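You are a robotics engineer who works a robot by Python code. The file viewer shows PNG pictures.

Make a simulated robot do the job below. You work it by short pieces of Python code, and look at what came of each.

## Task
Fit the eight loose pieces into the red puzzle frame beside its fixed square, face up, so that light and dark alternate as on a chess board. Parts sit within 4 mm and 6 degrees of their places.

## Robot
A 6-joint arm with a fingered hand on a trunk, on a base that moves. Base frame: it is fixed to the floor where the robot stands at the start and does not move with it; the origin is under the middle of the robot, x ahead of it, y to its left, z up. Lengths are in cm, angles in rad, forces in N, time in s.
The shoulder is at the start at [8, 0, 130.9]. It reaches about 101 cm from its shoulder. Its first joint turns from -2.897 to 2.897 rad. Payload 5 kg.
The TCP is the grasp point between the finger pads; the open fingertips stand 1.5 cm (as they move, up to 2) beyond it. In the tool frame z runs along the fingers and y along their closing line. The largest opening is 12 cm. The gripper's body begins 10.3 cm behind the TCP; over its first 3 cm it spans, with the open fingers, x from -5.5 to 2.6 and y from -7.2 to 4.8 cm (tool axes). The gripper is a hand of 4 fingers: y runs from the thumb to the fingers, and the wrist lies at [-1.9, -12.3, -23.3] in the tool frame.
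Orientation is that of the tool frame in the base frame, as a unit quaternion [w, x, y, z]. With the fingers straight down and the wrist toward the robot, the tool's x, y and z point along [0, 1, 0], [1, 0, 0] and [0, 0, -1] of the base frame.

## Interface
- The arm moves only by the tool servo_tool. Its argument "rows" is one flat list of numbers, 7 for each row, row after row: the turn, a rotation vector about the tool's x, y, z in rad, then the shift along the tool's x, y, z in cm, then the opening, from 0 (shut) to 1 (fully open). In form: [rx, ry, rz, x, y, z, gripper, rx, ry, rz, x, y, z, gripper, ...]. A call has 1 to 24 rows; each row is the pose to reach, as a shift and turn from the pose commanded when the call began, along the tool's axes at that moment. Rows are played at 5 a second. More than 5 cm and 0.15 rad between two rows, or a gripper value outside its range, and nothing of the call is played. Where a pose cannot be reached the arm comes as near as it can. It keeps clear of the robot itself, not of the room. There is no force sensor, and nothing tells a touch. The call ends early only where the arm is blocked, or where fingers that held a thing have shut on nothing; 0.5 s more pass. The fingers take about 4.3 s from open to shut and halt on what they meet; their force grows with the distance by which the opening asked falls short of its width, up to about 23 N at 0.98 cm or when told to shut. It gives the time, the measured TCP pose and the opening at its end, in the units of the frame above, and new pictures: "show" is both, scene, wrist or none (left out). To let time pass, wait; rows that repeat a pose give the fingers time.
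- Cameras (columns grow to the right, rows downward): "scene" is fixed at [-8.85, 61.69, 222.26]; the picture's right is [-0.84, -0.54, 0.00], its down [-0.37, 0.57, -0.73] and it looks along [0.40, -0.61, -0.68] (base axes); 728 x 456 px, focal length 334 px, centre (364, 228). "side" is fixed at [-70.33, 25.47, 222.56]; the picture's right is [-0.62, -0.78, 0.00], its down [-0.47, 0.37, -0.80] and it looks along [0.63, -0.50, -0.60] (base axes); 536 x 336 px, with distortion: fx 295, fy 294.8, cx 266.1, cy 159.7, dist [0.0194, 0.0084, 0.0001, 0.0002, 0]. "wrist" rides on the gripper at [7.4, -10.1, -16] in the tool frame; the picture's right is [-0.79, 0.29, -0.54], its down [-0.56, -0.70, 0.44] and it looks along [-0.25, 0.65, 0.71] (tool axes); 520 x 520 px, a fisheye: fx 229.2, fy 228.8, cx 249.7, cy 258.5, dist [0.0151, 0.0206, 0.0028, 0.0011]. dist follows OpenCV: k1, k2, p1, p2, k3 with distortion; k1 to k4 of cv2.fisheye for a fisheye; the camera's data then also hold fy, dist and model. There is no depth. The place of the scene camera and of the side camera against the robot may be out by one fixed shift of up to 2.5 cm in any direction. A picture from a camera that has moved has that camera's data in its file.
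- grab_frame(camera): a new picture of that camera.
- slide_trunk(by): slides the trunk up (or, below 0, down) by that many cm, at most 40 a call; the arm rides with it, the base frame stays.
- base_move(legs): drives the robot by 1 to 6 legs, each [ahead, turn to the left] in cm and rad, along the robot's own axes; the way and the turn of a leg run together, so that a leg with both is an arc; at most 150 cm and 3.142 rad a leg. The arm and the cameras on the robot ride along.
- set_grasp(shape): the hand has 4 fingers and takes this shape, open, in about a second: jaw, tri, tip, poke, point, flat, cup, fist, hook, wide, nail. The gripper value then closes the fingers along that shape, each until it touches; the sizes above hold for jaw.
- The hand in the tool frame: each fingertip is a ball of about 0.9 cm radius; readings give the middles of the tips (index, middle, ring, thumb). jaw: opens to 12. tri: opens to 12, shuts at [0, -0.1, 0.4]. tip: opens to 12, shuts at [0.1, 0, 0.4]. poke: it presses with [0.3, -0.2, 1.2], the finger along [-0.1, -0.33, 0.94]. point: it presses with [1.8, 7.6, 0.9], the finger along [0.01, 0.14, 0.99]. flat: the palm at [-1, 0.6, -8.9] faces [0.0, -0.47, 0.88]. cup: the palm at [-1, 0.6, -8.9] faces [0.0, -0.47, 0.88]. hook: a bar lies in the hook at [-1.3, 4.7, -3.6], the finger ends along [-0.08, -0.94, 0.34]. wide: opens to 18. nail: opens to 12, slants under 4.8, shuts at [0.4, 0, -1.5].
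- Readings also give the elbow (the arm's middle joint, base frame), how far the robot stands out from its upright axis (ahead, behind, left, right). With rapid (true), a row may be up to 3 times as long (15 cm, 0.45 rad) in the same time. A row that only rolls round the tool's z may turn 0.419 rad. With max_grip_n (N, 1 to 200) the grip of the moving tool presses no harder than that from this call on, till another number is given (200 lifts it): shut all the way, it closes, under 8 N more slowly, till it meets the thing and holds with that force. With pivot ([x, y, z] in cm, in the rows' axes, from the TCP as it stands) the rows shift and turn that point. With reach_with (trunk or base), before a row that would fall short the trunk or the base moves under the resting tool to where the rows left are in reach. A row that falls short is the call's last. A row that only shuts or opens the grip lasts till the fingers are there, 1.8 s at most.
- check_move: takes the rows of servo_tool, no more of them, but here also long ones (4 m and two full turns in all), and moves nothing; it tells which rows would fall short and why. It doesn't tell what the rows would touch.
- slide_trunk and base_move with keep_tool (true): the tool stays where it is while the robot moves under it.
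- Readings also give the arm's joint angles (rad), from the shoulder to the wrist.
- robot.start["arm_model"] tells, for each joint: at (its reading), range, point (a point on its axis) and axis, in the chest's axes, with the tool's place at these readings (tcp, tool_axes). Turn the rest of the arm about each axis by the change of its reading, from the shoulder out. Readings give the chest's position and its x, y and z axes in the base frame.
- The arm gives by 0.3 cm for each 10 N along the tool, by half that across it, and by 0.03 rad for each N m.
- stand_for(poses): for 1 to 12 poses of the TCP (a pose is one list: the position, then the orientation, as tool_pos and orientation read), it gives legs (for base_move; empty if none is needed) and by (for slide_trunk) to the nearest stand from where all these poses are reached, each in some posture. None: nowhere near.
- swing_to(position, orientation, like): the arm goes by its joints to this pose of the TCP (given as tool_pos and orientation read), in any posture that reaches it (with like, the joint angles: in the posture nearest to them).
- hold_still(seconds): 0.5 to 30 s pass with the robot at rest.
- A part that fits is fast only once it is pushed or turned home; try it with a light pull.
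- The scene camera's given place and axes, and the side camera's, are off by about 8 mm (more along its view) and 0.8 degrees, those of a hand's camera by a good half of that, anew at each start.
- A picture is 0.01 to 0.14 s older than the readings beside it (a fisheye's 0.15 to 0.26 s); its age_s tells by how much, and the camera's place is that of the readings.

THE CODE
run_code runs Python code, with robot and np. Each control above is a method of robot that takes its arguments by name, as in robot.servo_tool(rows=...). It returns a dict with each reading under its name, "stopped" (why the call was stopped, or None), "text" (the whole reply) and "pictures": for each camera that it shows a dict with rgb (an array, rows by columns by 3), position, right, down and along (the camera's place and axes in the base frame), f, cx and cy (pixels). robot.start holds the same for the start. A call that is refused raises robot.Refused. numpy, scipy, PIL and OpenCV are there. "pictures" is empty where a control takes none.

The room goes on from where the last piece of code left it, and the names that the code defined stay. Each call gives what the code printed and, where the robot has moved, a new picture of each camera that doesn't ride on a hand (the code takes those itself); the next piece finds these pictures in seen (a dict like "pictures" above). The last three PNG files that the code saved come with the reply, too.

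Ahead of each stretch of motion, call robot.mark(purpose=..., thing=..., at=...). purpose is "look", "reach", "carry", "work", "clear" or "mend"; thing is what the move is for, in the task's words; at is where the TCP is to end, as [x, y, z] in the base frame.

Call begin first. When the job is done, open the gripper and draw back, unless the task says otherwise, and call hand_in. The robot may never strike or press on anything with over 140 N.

Request:
begin()

```text
The code runs in /workdir/runs/start0.
clock: 0.0
tool_pos: [44.67, 56.08, 107.01]
orientation: [0.001, 0.706, 0.708, 0.001]
finger_gap: 11.98
shape: jaw
fingertips: [[0.75, 6.81, 0.37], [-1.36, 6.88, 0.45], [-3.6, 6.85, 0.01], [0.08, -6.84, 0.18]]
joint angles: [-1.147, 0.867, 0.0, 1.541, -0.653, -2.011, 0.738]
elbow: [21.69, 30.53, 107.53]
trunk travel left (down, up): [-58.8, 25.2]
robot x, y, heading: [-0.23, 0.18, -0.002]
stands out: [53.9, 29.6, 65.0, 33.8]
chest position: [0.05, 0.06, 130.87]
chest axes: [[1.0, 0.0, -0.0001], [0.0, 1.0, -0.0002], [0.0001, 0.0002, 1.0]]
at 0 s; pictures: scene, side
```

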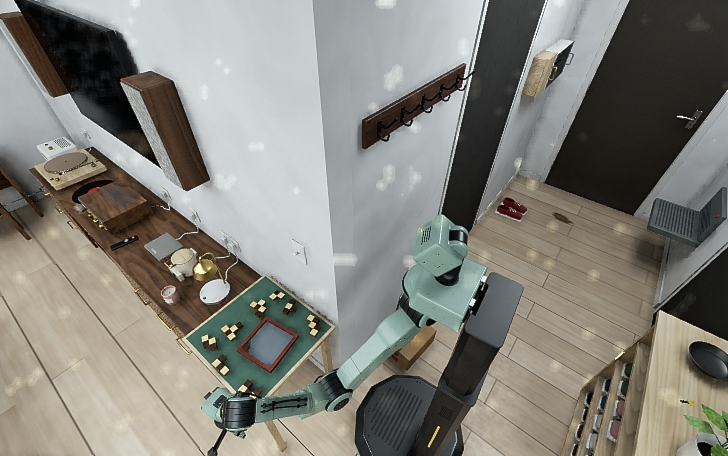

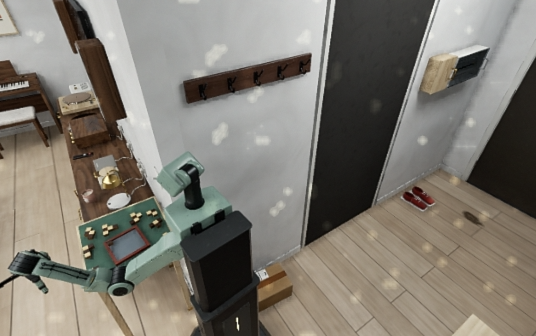

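```python
from PIL import Image
import cv2, json
print({k:(v if k!='pictures' else None) for k,v in robot.start.items()})
for c in ['scene','side','wrist']:
    r=robot.grab_frame(camera=c)
    p=r['pictures'][c]
    print(c,{k:v for k,v in p.items() if k!='rgb'})
    globals()['p0_'+c]=p
Image.fromarray(p0_scene['rgb'][265:415,175:345]).resize((1190,1050),Image.BICUBIC).save('a.png')
Image.fromarray(p0_side['rgb'][185:285,65:185]).resize((1200,1000),Image.BICUBIC).save('b.png')
Image.fromarray(p0_wrist['rgb']).resize((1040,1040),Image.BICUBIC).save('c.png')
```

```text
{'stopped': None, 'text': 'clock: 0.0\ntool_pos: [44.67, 56.08, 107.01]\norientation: [0.001, 0.706, 0.708, 0.001]\nfinger_gap: 11.98\nshape: jaw\nfingertips: [[0.75, 6.81, 0.37], [-1.36, 6.88, 0.45], [-3.6, 6.85, 0.01], [0.08, -6.84, 0.18]]\njoint angles: [-1.147, 0.867, 0.0, 1.541, -0.653, -2.011, 0.738]\nelbow: [21.69, 30.53, 107.53]\ntrunk travel left (down, up): [-58.8, 25.2]\nrobot x, y, heading: [-0.23, 0.18, -0.002]\nstands out: [53.9, 29.6, 65.0, 33.8]\nchest position: [0.05, 0.06, 130.87]\nchest axes: [[1.0, 0.0, -0.0001], [0.0, 1.0, -0.0002], [0.0001, 0.0002, 1.0]]', 'clock': 0.0, 'tool_pos': [44.67, 56.08, 107.01], 'orientation': [0.001, 0.706, 0.708, 0.001], 'finger_gap': 11.98, 'shape': 'jaw', 'fingertips': [[0.75, 6.81, 0.37], [-1.36, 6.88, 0.45], [-3.6, 6.85, 0.01], [0.08, -6.84, 0.18]], 'joint angles': [-1.147, 0.867, 0.0, 1.541, -0.653, -2.011, 0.738], 'elbow': [21.69, 30.53, 107.53], 'trunk travel left (down, up)': [-58.8, 25.2], 'robot x, y, heading': [-0.23, 0.18, -0.002], 'stands out': [53.9, 29.6, 65.0, 33.8], 'chest position': [0.05, 0.06, 130.87], 'chest axes': [[1.0, 0.0, -0.0001], [0.0, 1.0, -0.0002], [0.0001, 0.0002, 1.0]], 'pictures': None, 'arm_model': {'at': [-1.14616, 0.86778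, 0.0, 1.54182, -0.65293, -2.0101, 0.73897], 'range': [[-2.86234, 2.86234], [-1.15192, 2.16421], [0.0, 0.0], [0.03491, 2.56563], [-2.86234, 2.86234], [-2.00713, 2.00713], [-3.00197, 3.00197]], 'point': [[7.99, -0.03, 10.51], [7.99, -0.03, 0.01], [11.83, 8.46, -7.89], [21.82, 30.56, -23.36], [26.0, 39.8, -17.85], [32.36, 53.88, -0.66], [36.59, 53.89, -6.23]], 'axis': [[0.0001, 0.0002, -1.0], [0.9112, -0.412, 0.0], [0.0, 0.0, 0.0], [0.9112, -0.412, 0.0], [0.2753, 0.6089, 0.744], [0.5377, -0.739, 0.4059], [0.6042, 0.002, -0.7968]], 'slides': [False, False, False, False, False, False, False], 'tcp': [44.72, 55.87, -23.92], 'tool_axes': [[-0.0013, 1.0, 0.0014], [1.0, 0.0013, 0.003], [0.003, 0.0014, -1.0]]}}
scene {'position': array([ -8.85,  61.69, 222.26]), 'right': array([-0.8403, -0.5421,  0.    ]), 'down': array([-0.3696,  0.573 , -0.7315]), 'along': array([ 0.3965, -0.6147, -0.6819]), 'f': 334.2, 'cx': 364.0, 'cy': 228.0, 'age_s': 0.04}
side {'position': array([-70.33,  25.47, 222.56]), 'right': array([-0.6199, -0.7847,  0.    ]), 'down': array([-0.467 ,  0.3689, -0.8036]), 'along': array([ 0.6306, -0.4981, -0.5951]), 'f': 295.0, 'cx': 266.1, 'cy': 159.7, 'fy': 294.8, 'dist': array([0.0194, 0.0084, 0.0001, 0.0002, 0.    ]), 'model': 'radial', 'age_s': 0.031}
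wrist {'position': array([ 34.59,  63.26, 122.96]), 'right': array([ 0.2886, -0.7886,  0.5429]), 'down': array([-0.6992, -0.5611, -0.4432]), 'along': array([ 0.6541, -0.2517, -0.7132]), 'f': 229.2, 'cx': 249.7, 'cy': 258.5, 'fy': 228.8, 'dist': array([0.0151, 0.0206, 0.0028, 0.0011]), 'model': 'fisheye', 'age_s': 0.201}
at 0 s; pictures: a.png, b.png, c.png
```

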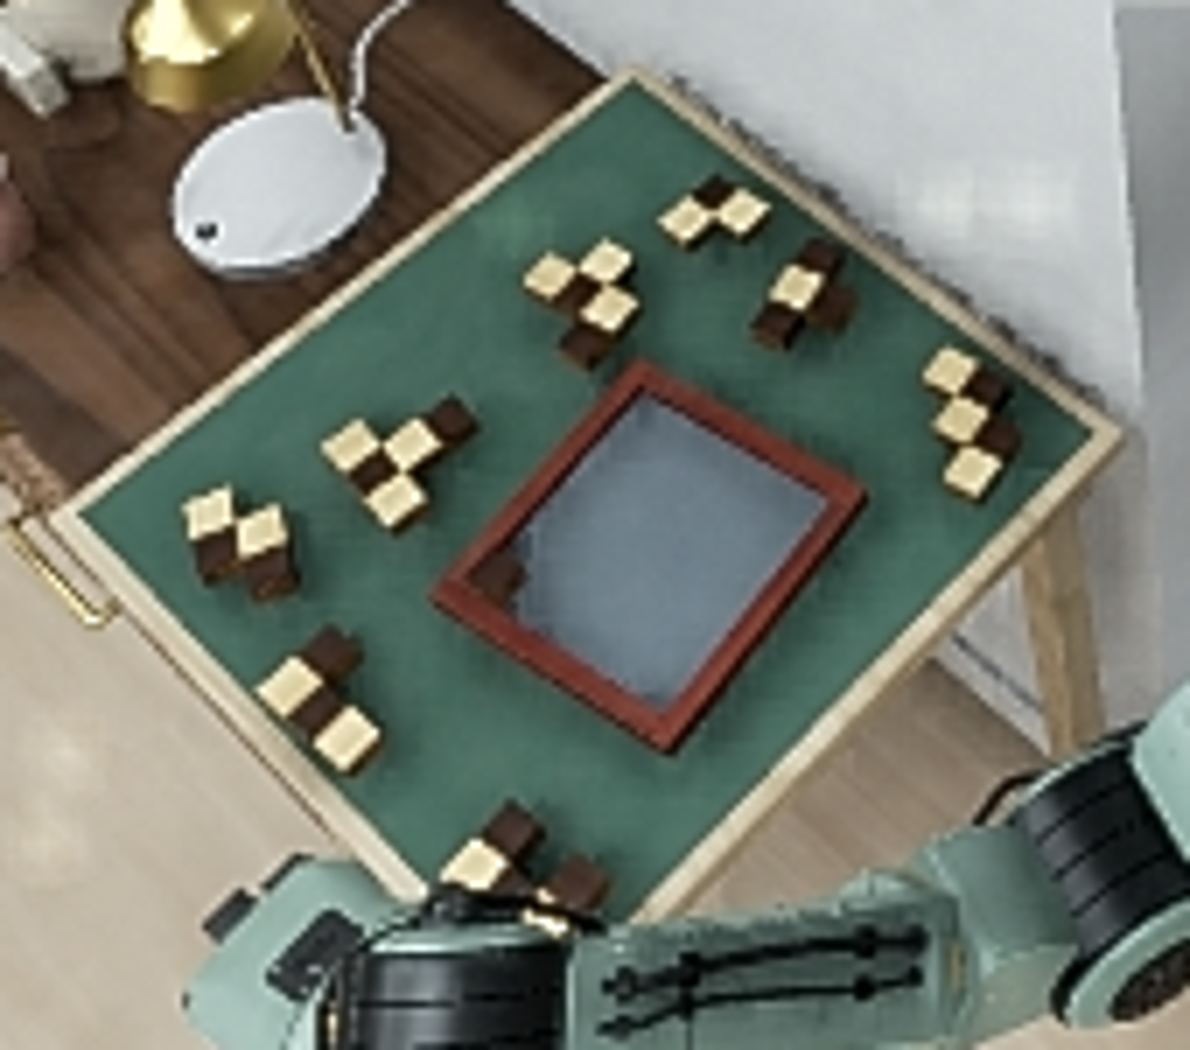

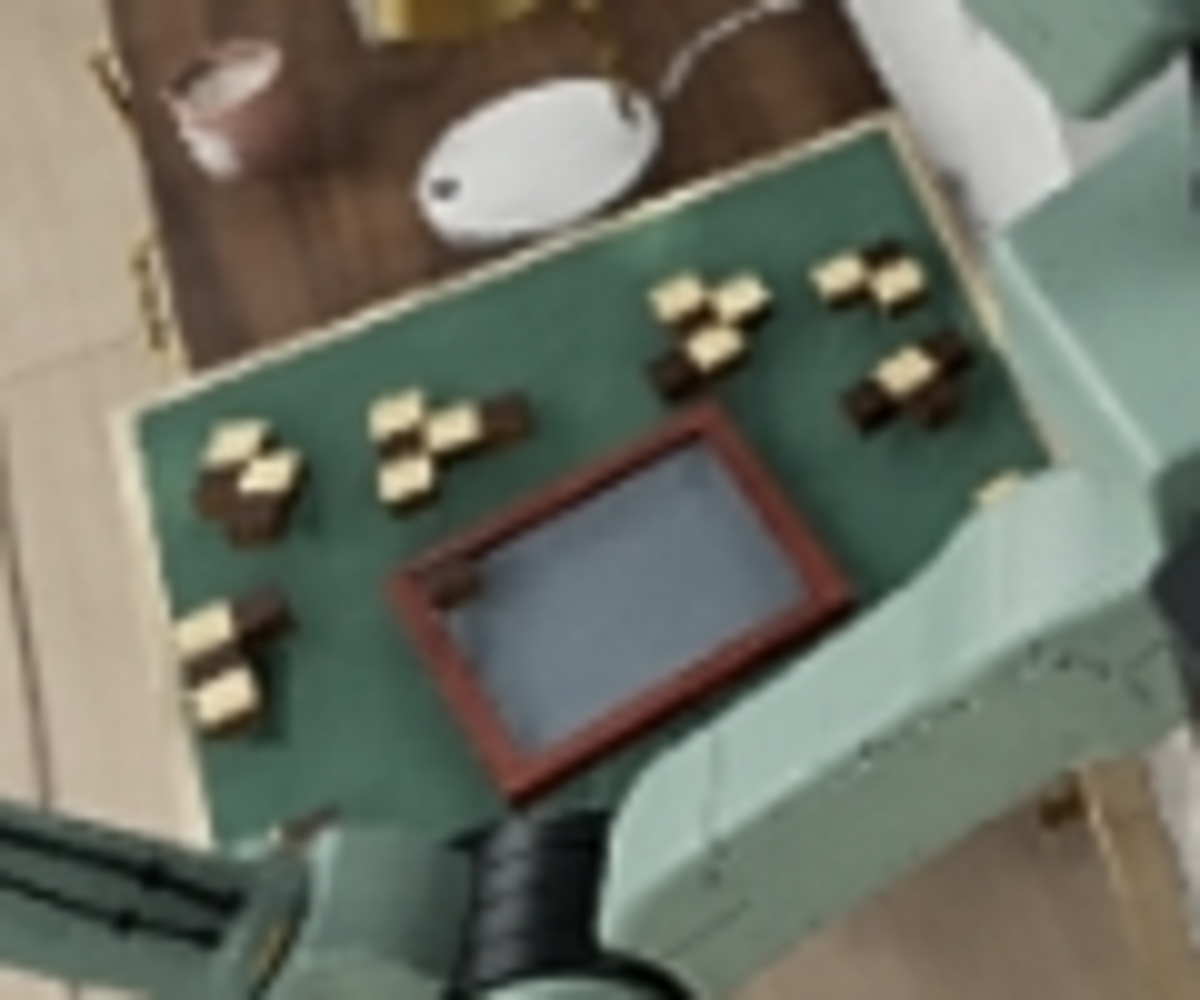

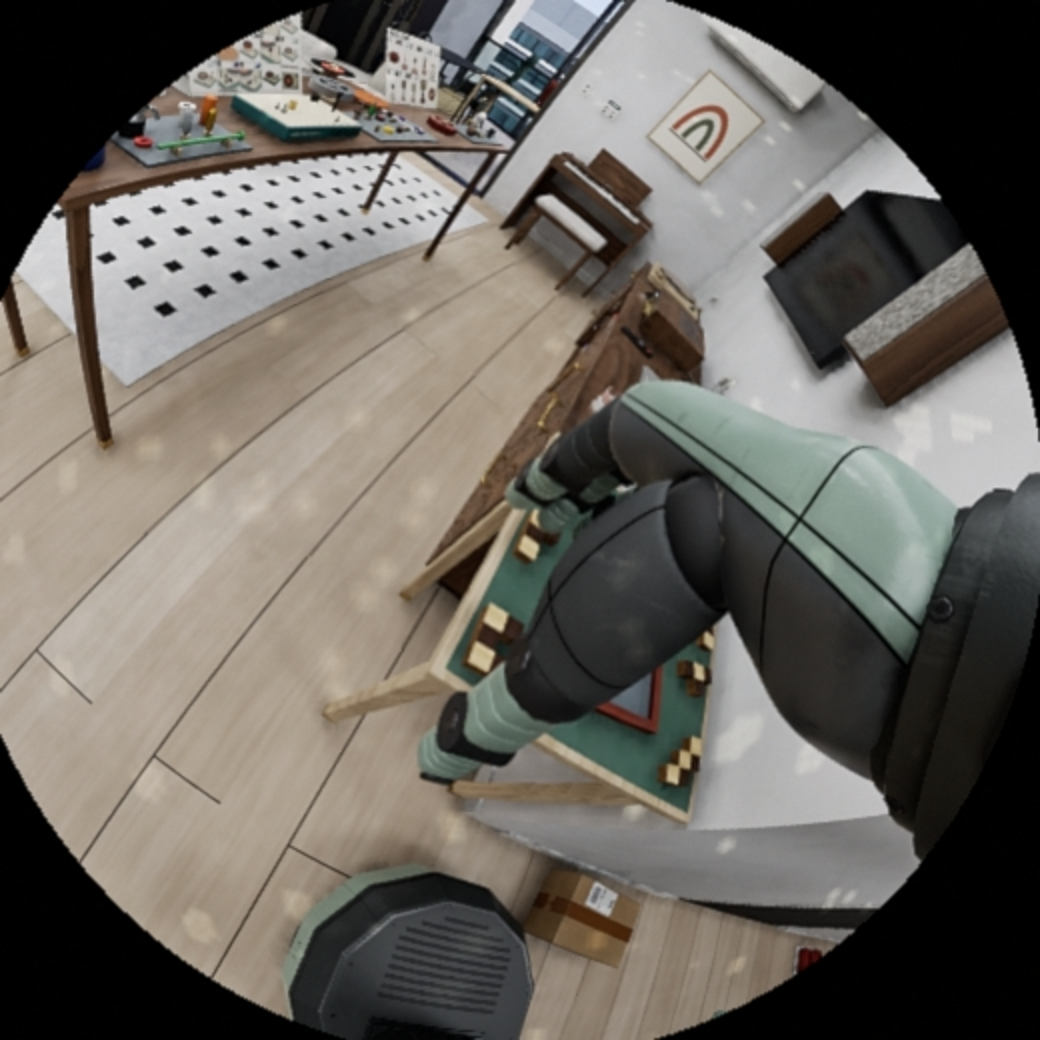

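```python
from scipy.spatial.transform import Rotation as Rot
from scipy.optimize import least_squares
def camR(p): 
    M=np.array([p['right'],p['down'],p['along']],float)
    u,s,vt=np.linalg.svd(M); return u@vt
def proj(p,P):
    P=np.asarray(P,float); sh=P.shape[:-1]
    X=(P.reshape(-1,3)-p['position'])@camR(p).T
    fx=p['f']; fy=p.get('fy',fx)
    m=p.get('model')
    if m=='fisheye':
        r=np.hypot(X[:,0],X[:,1]); th=np.arctan2(r,X[:,2]); k=p['dist']
        td=th*(1+k[0]*th**2+k[1]*th**4+k[2]*th**6+k[3]*th**8)
        x=X[:,0]/np.maximum(r,1e-9)*td; y=X[:,1]/np.maximum(r,1e-9)*td
    else:
        x=X[:,0]/X[:,2]; y=X[:,1]/X[:,2]
        if m=='radial':
            k1,k2,p1,p2,k3=p['dist']; r2=x*x+y*y; d=1+k1*r2+k2*r2**2+k3*r2**3
            x,y=x*d+2*p1*x*y+p2*(r2+2*x*x), y*d+p1*(r2+2*y*y)+2*p2*x*y
    return np.stack([fx*x+p['cx'],fy*y+p['cy']],-1).reshape(sh+(2,))
def ray(p,uv):
    uv=np.asarray(uv,float).reshape(-1,2)
    fx=p['f']; fy=p.get('fy',fx); m=p.get('model')
    x=(uv[:,0]-p['cx'])/fx; y=(uv[:,1]-p['cy'])/fy
    if m=='fisheye':
        td=np.hypot(x,y); th=td.copy(); k=p['dist']
        for i in range(20):
            th-= (th*(1+k[0]*th**2+k[1]*th**4+k[2]*th**6+k[3]*th**8)-td)/(1+3*k[0]*th**2+5*k[1]*th**4+7*k[2]*th**6+9*k[3]*th**8)
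        s=np.sin(th)/np.maximum(td,1e-9); d=np.stack([x*s,y*s,np.cos(th)],-1)
    else:
        if m=='radial':
            q=cv2.undistortPoints(np.stack([x,y],-1)[:,None],np.eye(3),p['dist'])[:,0]; x,y=q[:,0],q[:,1]
        d=np.stack([x,y,np.ones_like(x)],-1); d/=np.linalg.norm(d,axis=1)[:,None]
    return d@camR(p)
def onz(p,uv,z):
    d=ray(p,uv); t=(z-p['position'][2])/d[:,2]; return p['position']+d*t[:,None]
def tri(obs):
    A=np.zeros((3,3));b=np.zeros(3)
    for p,uv in obs:
        d=ray(p,uv)[0]; M=np.eye(3)-np.outer(d,d); A+=M;b+=M@p['position']
    X=np.linalg.solve(A,b); return X,[np.round(proj(p,X)-uv,1) for p,uv in obs]
sc=lambda x,y:(p0_scene,np.array([175+x/7,265+y/7]))
sd=lambda x,y:(p0_side,np.array([65+x/10-.5,185+y/10-.5]))
wr=lambda x,y:(p0_wrist,np.array([x/2-.5,y/2-.5]))
np.set_printoptions(precision=3,suppress=True,linewidth=150)
print('far left',tri([sc(75,515),sd(135,420)]))
print('far right',tri([sc(635,80),sd(885,125)]))
print('near right',tri([sc(1095,433),wr(686,813)]))
print('frame nr',tri([sc(868,490),sd(852,590),wr(657,730)]))
print('frame fl',tri([sc(432,595),sd(388,578)]))
print('W light',tri([sc(973,470),wr(672,773)]))
print('L light',tri([sc(347,738),sd(223,697),wr(527,546)]))
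def ortho(p,z,x0,x1,y0,y1,s=15):
    # image: up=+x, left=+y
    xs=x1-(np.arange(int((x1-x0)*s))+.5)/s; ys=y1-(np.arange(int((y1-y0)*s))+.5)/s
    X,Y=np.meshgrid(xs,ys,indexing='ij')
    uv=proj(p,np.stack([X,Y,np.full_like(X,z)],-1)).astype(np.float32)
    if 'model' not in p: uv-=.5
    return cv2.remap(p['rgb'],uv[...,0],uv[...,1],cv2.INTER_CUBIC)
```

```text
far left (array([107.104,  40.361,  73.203]), [array([-0.3,  1.6]), array([ 0.6, -1.1])])
far right (array([100.019,  -6.783,  76.323]), [array([-0.1,  0.9]), array([ 0.2, -0.7])])
near right (array([50.306, -2.077, 75.624]), [array([1.5, 1.5]), array([ 1.6, -2.7])])
frame nr (array([60.48 , 10.302, 77.219]), [array([0.7, 0.9]), array([0.2, 0.3]), array([ 1.4, -2. ])])
frame fl (array([80.655, 31.277, 75.808]), [array([-0.1,  0.8]), array([ 0.3, -0.6])])
W light (array([55.086,  5.238, 77.172]), [array([1.4, 1.3]), array([ 1.3, -2.5])])
L light (array([77.73 , 40.772, 75.267]), [array([0.2, 1.6]), array([ 0.9, -0.2]), array([ 1.1, -1.9])])
at 0 s; pictures: none, as the robot has not moved
```

```python
def avg(c,n=6):
    ps=[robot.grab_frame(camera=c)['pictures'][c] for i in range(n)]
    p=dict(ps[-1]); p['rgb']=np.mean([q['rgb'] for q in ps],0).round().astype(np.uint8); return p
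def grid(im,x0,x1,y0,y1,s,step=5):
    im=np.ascontiguousarray(im)
    for x in range(int(np.ceil(x0/step))*step,int(x1)+1,step):
        r=int((x1-x)*s); cv2.line(im,(0,r),(12,r),(255,255,0),1); cv2.putText(im,str(x),(14,r+4),0,.45,(255,255,0),1)
        for y in range(int(np.ceil(y0/step))*step,int(y1)+1,step):
            cv2.circle(im,(int((y1-y)*s),r),1,(0,255,255),-1)
    for y in range(int(np.ceil(y0/step))*step,int(y1)+1,step):
        c=int((y1-y)*s); cv2.line(im,(c,0),(c,12),(255,255,0),1); cv2.putText(im,str(y),(c-8,26),0,.45,(255,255,0),1)
    return im
B=(40,110,-12,56)
Image.fromarray(grid(ortho(p0_scene,77,*B,15),*B,15)).save('a.png')
Image.fromarray(grid(ortho(p0_wrist,77,*B,15),*B,15)).save('b.png')
Image.fromarray(p0_scene['rgb']).resize((1456,912),Image.BICUBIC).save('c.png')
```

```text
at 0 s; pictures: a.png, b.png, c.png
```

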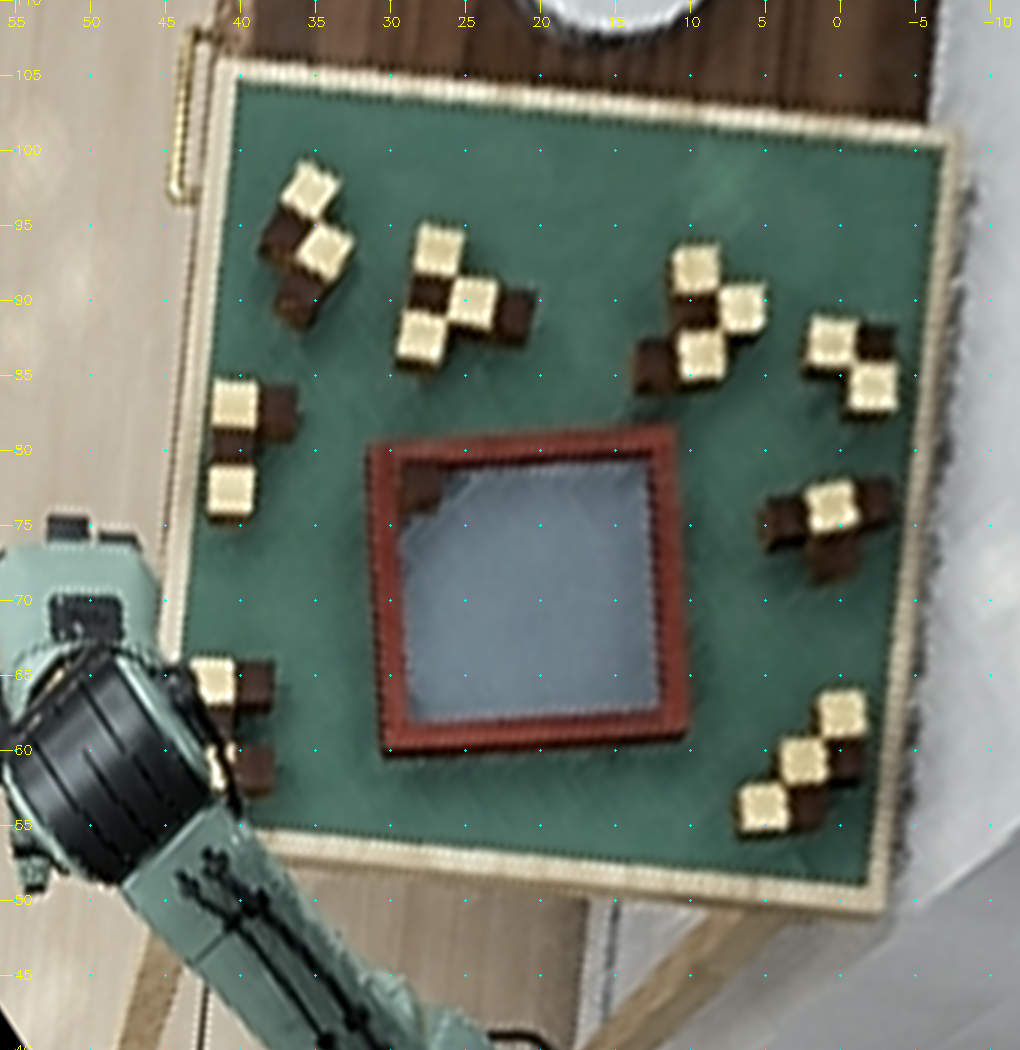

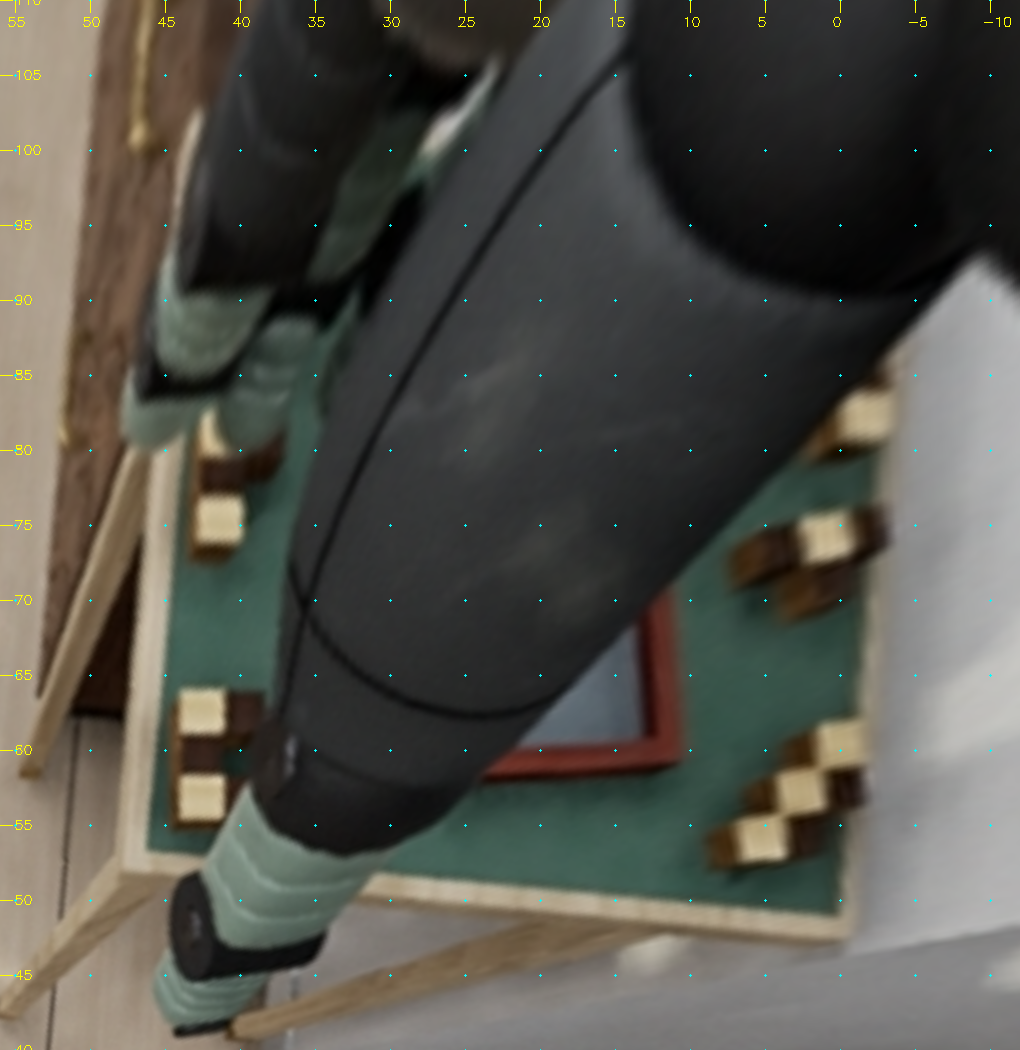

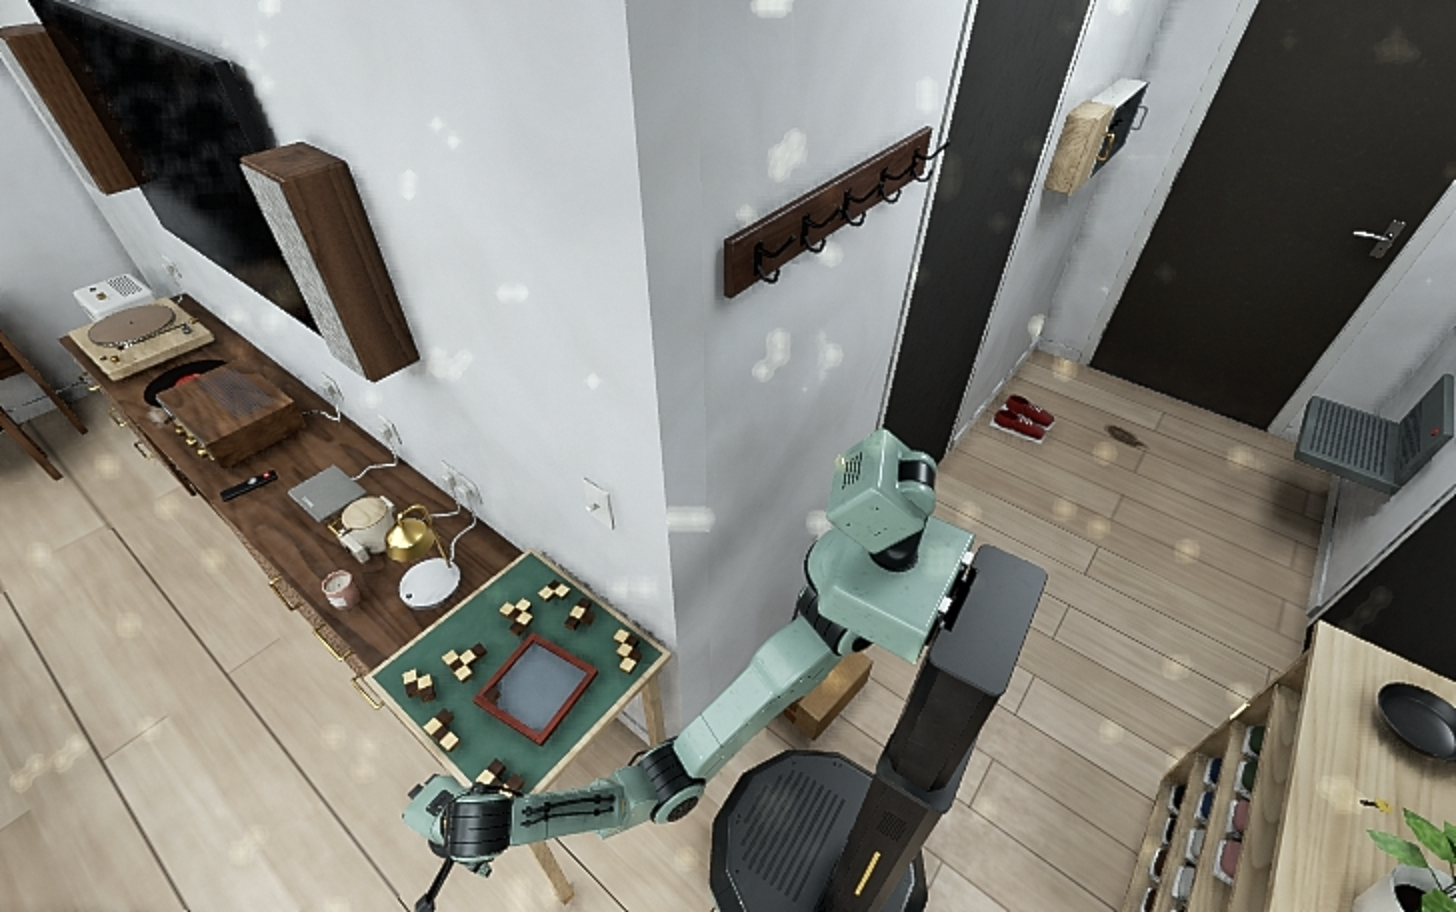

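```python
# cells (i along +x, j along +y) as they lie now (approx. aligned); colour 1=light
PC={
'S':{(1,0):1,(0,0):0,(0,-1):1,(-1,-1):0},
'T5':{(1,0):1,(0,0):0,(-1,0):1,(0,-1):1,(0,-2):0},
'F':{(1,0):1,(0,0):0,(-1,0):1,(0,-1):1,(-1,1):0},
'V':{(0,1):1,(0,0):0,(-1,0):1},
'T4':{(0,1):0,(0,0):1,(0,-1):0,(-1,0):0},
'W':{(1,-1):1,(0,-1):0,(0,0):1,(-1,0):0,(-1,1):1},
'L':{(1,0):1,(0,0):0,(-1,0):1,(1,-1):0},
'U':{(1,0):1,(0,0):0,(-1,0):1,(1,-1):0,(-1,-1):0}}
def rk(c,k):
    i,j=c
    for _ in range(k%4): i,j=-j,i
    return (i,j)
fixed=(5,5)
opts={}
for n,pc in PC.items():
    opts[n]=[]
    for k in range(4):
        for a in range(6):
            for b in range(6):
                cs={(rk(c,k)[0]+a,rk(c,k)[1]+b):v for c,v in pc.items()}
                if all(0<=i<6 and 0<=j<6 and (i,j)!=fixed and (i+j)%2==v for (i,j),v in cs.items()):
                    opts[n].append((k,a,b,frozenset(cs)))
sols=[]
def rec(used,left,cur):
    if not left: sols.append(dict(cur)); return
    c=next((i,j) for i in range(6) for j in range(6) if (i,j) not in used)
    for n in left:
        for o in opts[n]:
            if c in o[3] and not (o[3]&used):
                cur[n]=o; rec(used|o[3],[m for m in left if m!=n],cur); del cur[n]
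rec(frozenset([fixed]),list(PC),{})
print(len(sols))
for s in sols:
    g={fixed:'##'}
    for n,o in s.items():
        for c in o[3]: g[c]=n.ljust(2)
    for i in range(5,-1,-1): print(' '.join(g[(i,j)] for j in range(5,-1,-1)))
    print({n:o[:3] for n,o in s.items()}); print()
# wall
print('wall corner floor',onz(p0_wrist,[[465/2,812/2]],0), onz(p0_scene,[[680/2,740/2]],0))
for uv in [[625/2,0],[650/2,330/2],[672/2,600/2]]:
    d=ray(p0_scene,uv)[0]; print('scene az',d[1]/d[0])
for uv in [[700/2,830/2],[800/2,826/2],[900/2,815/2]]:
    d=ray(p0_wrist,uv)[0]; print('wrist az',d[1]/d[0])
for uv in [[111,5],[135,90],[155,165]]:
    d=ray(p0_side,uv)[0]; print('side az',d[1]/d[0])
Image.fromarray(p0_wrist['rgb'][230:450,190:410]).resize((1100,1100),Image.BICUBIC).save('a.png')
Image.fromarray(p0_side['rgb']).resize((1608,1008),Image.BICUBIC).save('b.png')
```

```text
1
## V  T5 U  U  U 
V  V  T5 U  F  U 
S  T5 T5 T5 F  F 
S  S  W  F  F  T4
L  S  W  W  T4 T4
L  L  L  W  W  T4
{'T4': (3, 1, 0), 'W': (3, 1, 2), 'L': (1, 0, 4), 'S': (2, 2, 4), 'F': (0, 3, 1), 'T5': (1, 3, 3), 'U': (3, 5, 1), 'V': (3, 4, 4)}

wall corner floor [[46.918 -4.504  0.   ]] [[ 58.279 -12.711   0.   ]]
scene az -1.1848918980272165
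scene az -1.1686786816443984
scene az -1.1511240999314671
wrist az -5.559159066128628
wrist az -5.636933065201596
wrist az -5.693567948924035
side az -0.235912509660951
side az -0.23453635350480576
side az -0.23015302999391513
at 0 s; pictures: a.png, b.png
```

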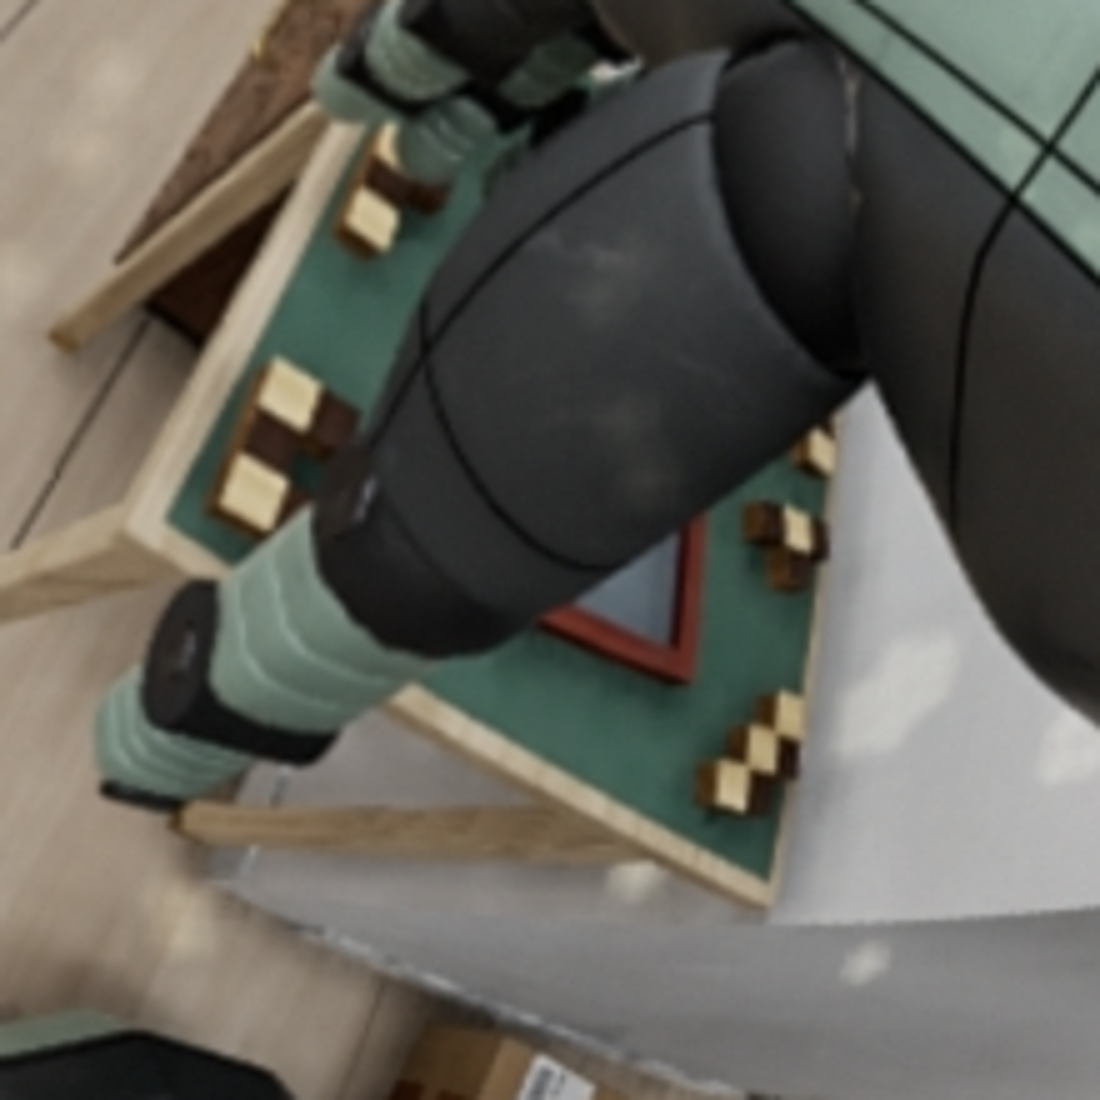

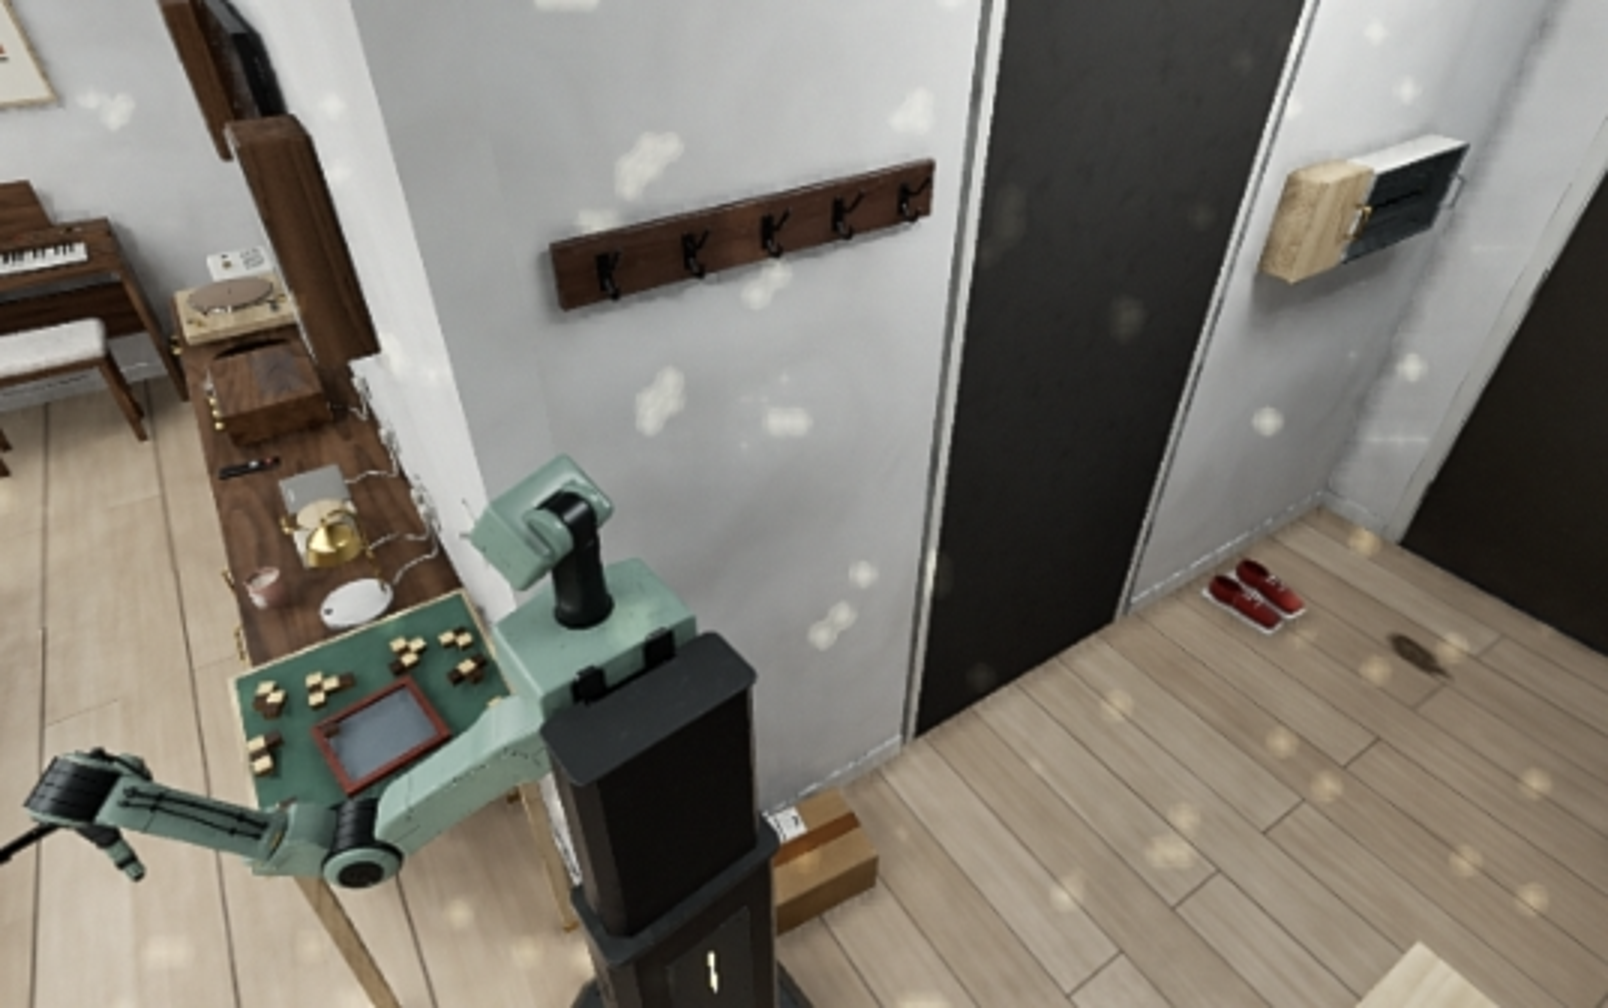

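```python
AM=robot.start['arm_model']
AT=np.array(AM['at']); RG=np.array(AM['range']); PT=np.array(AM['point']); AX=np.array(AM['axis'])
TCP0=np.array(AM['tcp']); TA0=np.array(AM['tool_axes']).T
def fk(q):
    R=np.eye(3); t=np.zeros(3); pts=[]
    for i in range(7):
        pts.append(R@PT[i]+t)
        if i==2: continue
        Ri=Rot.from_rotvec(AX[i]/np.linalg.norm(AX[i])*(q[i]-AT[i])).as_matrix()
        t=R@(PT[i]-Ri@PT[i])+t; R=R@Ri
    return R@TCP0+t,R@TA0,np.array(pts)
Rz=lambda a:Rot.from_rotvec([0,0,a]).as_matrix()
RD=np.array([[0,1,0],[1,0,0],[0,0,-1.]])
def ori(psi,tilt=0):  # degrees; tilt>0: top of the hand leans to tool +x
    return Rz(np.radians(psi))@Rot.from_rotvec([-np.radians(tilt),0,0]).as_matrix()@RD
idx=[0,1,3,4,5,6]
def ik(P,R,chest,head,q0):
    Pc=Rz(-head)@(np.array(P)-chest); Rc=Rz(-head)@R
    def f(v):
        q=np.zeros(7); q[idx]=v; p,r,_=fk(q)
        return np.r_[(p-Pc)/20,Rot.from_matrix(r@Rc.T).as_rotvec()]
    s=least_squares(f,np.clip(np.array(q0)[idx],RG[idx,0]+1e-3,RG[idx,1]-1e-3),bounds=(RG[idx,0],RG[idx,1]))
    q=np.zeros(7); q[idx]=s.x
    return q,np.linalg.norm(s.fun),fk(q)[2]@Rz(head).T+chest
tasks={'Vp':([86,-1,77],0,20),'Vd':([75,26,77],-88,20),'T5p':([90,25,77],-10,0),'T5d':([74,22,77],92,0),'T5p2':([90,24.5,77],-100,0),'T5d2':([74,22,77],2,0),
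'Up':([60,41,77],0,0),'Ud':([77,16,77],-88,0),'Fp':([89,9.5,77],3,0),'Fd':([72,16,77],2,0),'Sp':([94,35.6,77],60,0),'Sd':([69,26,77],-88,0),
'T4p':([75,0,77],12,20),'T4d':([66,15,77],-88,20),'Wp':([58,2,77],2,20),'Wd':([66,20,77],-88,20),'Lp':([80,40,77],-92,0),'Ld':([63,25,77],2,0),'Lp2':([80,40,77],-2,0),'Ld2':([63,25,77],92,0)}
for chest in [np.array([18,24,131.]),np.array([18,24,137.])]:
    print(chest)
    for n,(P,ps,ti) in tasks.items():
        q,e,pts=ik(P,ori(ps,ti),chest,0,[0,1.1,0,1.2,0,-1.0,0])
        print(n.ljust(5),q,round(e,3),'elbow',pts[3].round(0),'wrist',pts[5].round(0))
B=(-45,110,-50,90)
Image.fromarray(grid(ortho(p0_scene,25,*B,7),*B,7,10)).save('a.png')
Image.fromarray(grid(ortho(p0_wrist,25,*B,7),*B,7,10)).save('b.png')
Image.fromarray(grid(ortho(p0_wrist,0,*B,7),*B,7,10)).save('c.png')
```

```text
[ 18.  24. 131.]
Vp    [ 0.376  0.349  0.     1.497 -0.037 -1.125 -0.491] 0.0 elbow [42. 18. 94.] wrist [ 74.   5. 100.]
Vd    [-0.263  0.441  0.     1.304 -0.686 -2.007  1.405] 0.173 elbow [46. 29. 96.] wrist [79. 38. 98.]
T5p   [-0.024  0.359  0.     1.503 -0.127 -1.229  0.202] 0.0 elbow [44. 24. 94.] wrist [ 78.  25. 100.]
T5d   [ 0.275  0.378  0.     1.474  0.674 -1.98  -1.644] 0.0 elbow [44. 19. 95.] wrist [ 76.  10. 100.]
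T5p2  [-0.199  0.79   0.     0.753 -0.609 -1.77   1.89 ] 0.0 elbow [ 57.  30. 105.] wrist [ 90.  37. 100.]
T5d2  [ 0.121 -0.012  0.     1.995  0.096 -1.344 -0.147] 0.0 elbow [29. 24. 90.] wrist [ 62.  20. 100.]
Up    [-0.607 -0.251  0.     2.222 -0.354 -1.427  0.559] 0.0 elbow [21. 20. 91.] wrist [ 48.  39. 100.]
Ud    [-0.087  0.291  0.     1.605 -0.678 -1.86   1.41 ] 0.0 elbow [41. 25. 93.] wrist [ 75.  28. 100.]
Fp    [ 0.324  0.411  0.     1.423  0.236 -1.231 -0.386] 0.0 elbow [45. 18. 95.] wrist [ 77.   7. 100.]
Fd    [ 0.297 -0.029  0.     2.014  0.201 -1.369 -0.31 ] 0.0 elbow [29. 23. 90.] wrist [ 60.  14. 100.]
Sp    [-0.     0.708  0.     0.909  0.57  -1.304 -1.113] 0.0 elbow [ 55.  24. 103.] wrist [ 90.  24. 100.]
Sd    [-0.336  0.13   0.     1.811 -0.702 -2.007  1.573] 0.044 elbow [35. 27. 91.] wrist [ 66.  38. 100.]
T4p   [ 0.522  0.104  0.     1.835  0.211 -1.248 -0.844] 0.0 elbow [33. 20. 91.] wrist [ 62.   3. 100.]
T4d   [-0.077  0.151  0.     1.743 -0.761 -2.007  1.151] 0.136 elbow [36. 25. 91.] wrist [69. 27. 98.]
Wp    [ 0.695 -0.283  0.     2.225  0.21  -1.25  -0.842] 0.0 elbow [20. 29. 91.] wrist [ 46.   8. 100.]
Wd    [-0.184  0.13   0.     1.756 -0.739 -2.007  1.246] 0.213 elbow [35. 26. 91.] wrist [68. 32. 98.]
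Lp    [-0.496  0.578  0.     1.144 -0.61  -2.005  1.918] 0.0 elbow [48. 36. 99.] wrist [ 78.  52. 100.]
Ld    [ 0.055 -0.293  0.     2.255  0.055 -1.319 -0.085] 0.0 elbow [18. 24. 91.] wrist [ 51.  23. 100.]
Lp2   [-0.335  0.178  0.     1.762 -0.226 -1.334  0.354] 0.0 elbow [36. 28. 92.] wrist [ 68.  38. 100.]
Ld2   [ 0.277  0.072  0.     1.882  0.703 -2.007 -1.572] 0.064 elbow [33. 22. 91.] wrist [ 64.  13. 100.]
[ 18.  24. 137.]
Vp    [ 0.376  0.337  0.     1.339 -0.041 -0.955 -0.483] 0.0 elbow [ 42.  18. 100.] wrist [ 74.   5. 100.]
Vd    [-0.259  0.49   0.     1.097 -0.616 -1.995  1.536] 0.0 elbow [ 48.  30. 103.] wrist [ 81.  39. 100.]
T5p   [-0.024  0.344  0.     1.349 -0.137 -1.061  0.226] 0.0 elbow [ 43.  24. 100.] wrist [ 78.  25. 100.]
T5d   [ 0.275  0.365  0.     1.318  0.638 -1.846 -1.753] 0.0 elbow [ 43.  19. 100.] wrist [ 76.  10. 100.]
T5p2  [-0.199  0.953  0.     0.235 -0.598 -1.476  2.091] 0.0 elbow [ 61.  31. 117.] wrist [ 90.  37. 100.]
T5d2  [ 0.121 -0.043  0.     1.849  0.102 -1.167 -0.165] 0.0 elbow [28. 24. 96.] wrist [ 62.  20. 100.]
Up    [-0.607 -0.281  0.     2.067 -0.37  -1.253  0.627] 0.0 elbow [20. 20. 97.] wrist [ 48.  39. 100.]
Ud    [-0.087  0.271  0.     1.456 -0.654 -1.727  1.517] 0.0 elbow [41. 25. 99.] wrist [ 75.  28. 100.]
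Fp    [ 0.324  0.4    0.     1.263  0.255 -1.066 -0.431] 0.0 elbow [ 44.  18. 101.] wrist [ 77.   7. 100.]
Fd    [ 0.297 -0.061  0.     1.867  0.212 -1.195 -0.348] 0.0 elbow [27. 24. 96.] wrist [ 60.  14. 100.]
Sp    [-0.     0.756  0.     0.639  0.617 -1.12  -1.245] 0.0 elbow [ 57.  24. 110.] wrist [ 90.  24. 100.]
Sd    [-0.337  0.127  0.     1.65  -0.657 -1.917  1.687] 0.0 elbow [34. 27. 97.] wrist [ 67.  38. 100.]
T4p   [ 0.522  0.08   0.     1.687  0.227 -1.079 -0.885] 0.0 elbow [32. 20. 97.] wrist [ 62.   3. 100.]
T4d   [-0.077  0.195  0.     1.54  -0.707 -2.001  1.278] 0.0 elbow [38. 25. 98.] wrist [ 72.  28. 100.]
Wp    [ 0.695 -0.309  0.     2.067  0.227 -1.07  -0.886] 0.0 elbow [19. 30. 97.] wrist [ 46.   8. 100.]
Wd    [-0.182  0.184  0.     1.541 -0.681 -2.007  1.37 ] 0.068 elbow [37. 26. 98.] wrist [71. 32. 99.]
Lp    [-0.495  0.589  0.     0.949 -0.571 -1.852  2.028] 0.0 elbow [ 49.  36. 105.] wrist [ 78.  52. 100.]
Ld    [ 0.055 -0.322  0.     2.098  0.059 -1.133 -0.097] 0.0 elbow [17. 24. 97.] wrist [ 51.  23. 100.]
Lp2   [-0.335  0.153  0.     1.617 -0.239 -1.168  0.395] 0.0 elbow [35. 27. 97.] wrist [ 68.  38. 100.]
Ld2   [ 0.277  0.075  0.     1.714  0.659 -1.932 -1.687] 0.0 elbow [33. 22. 97.] wrist [ 65.  13. 100.]
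at 0 s; pictures: a.png, b.png, c.png
```

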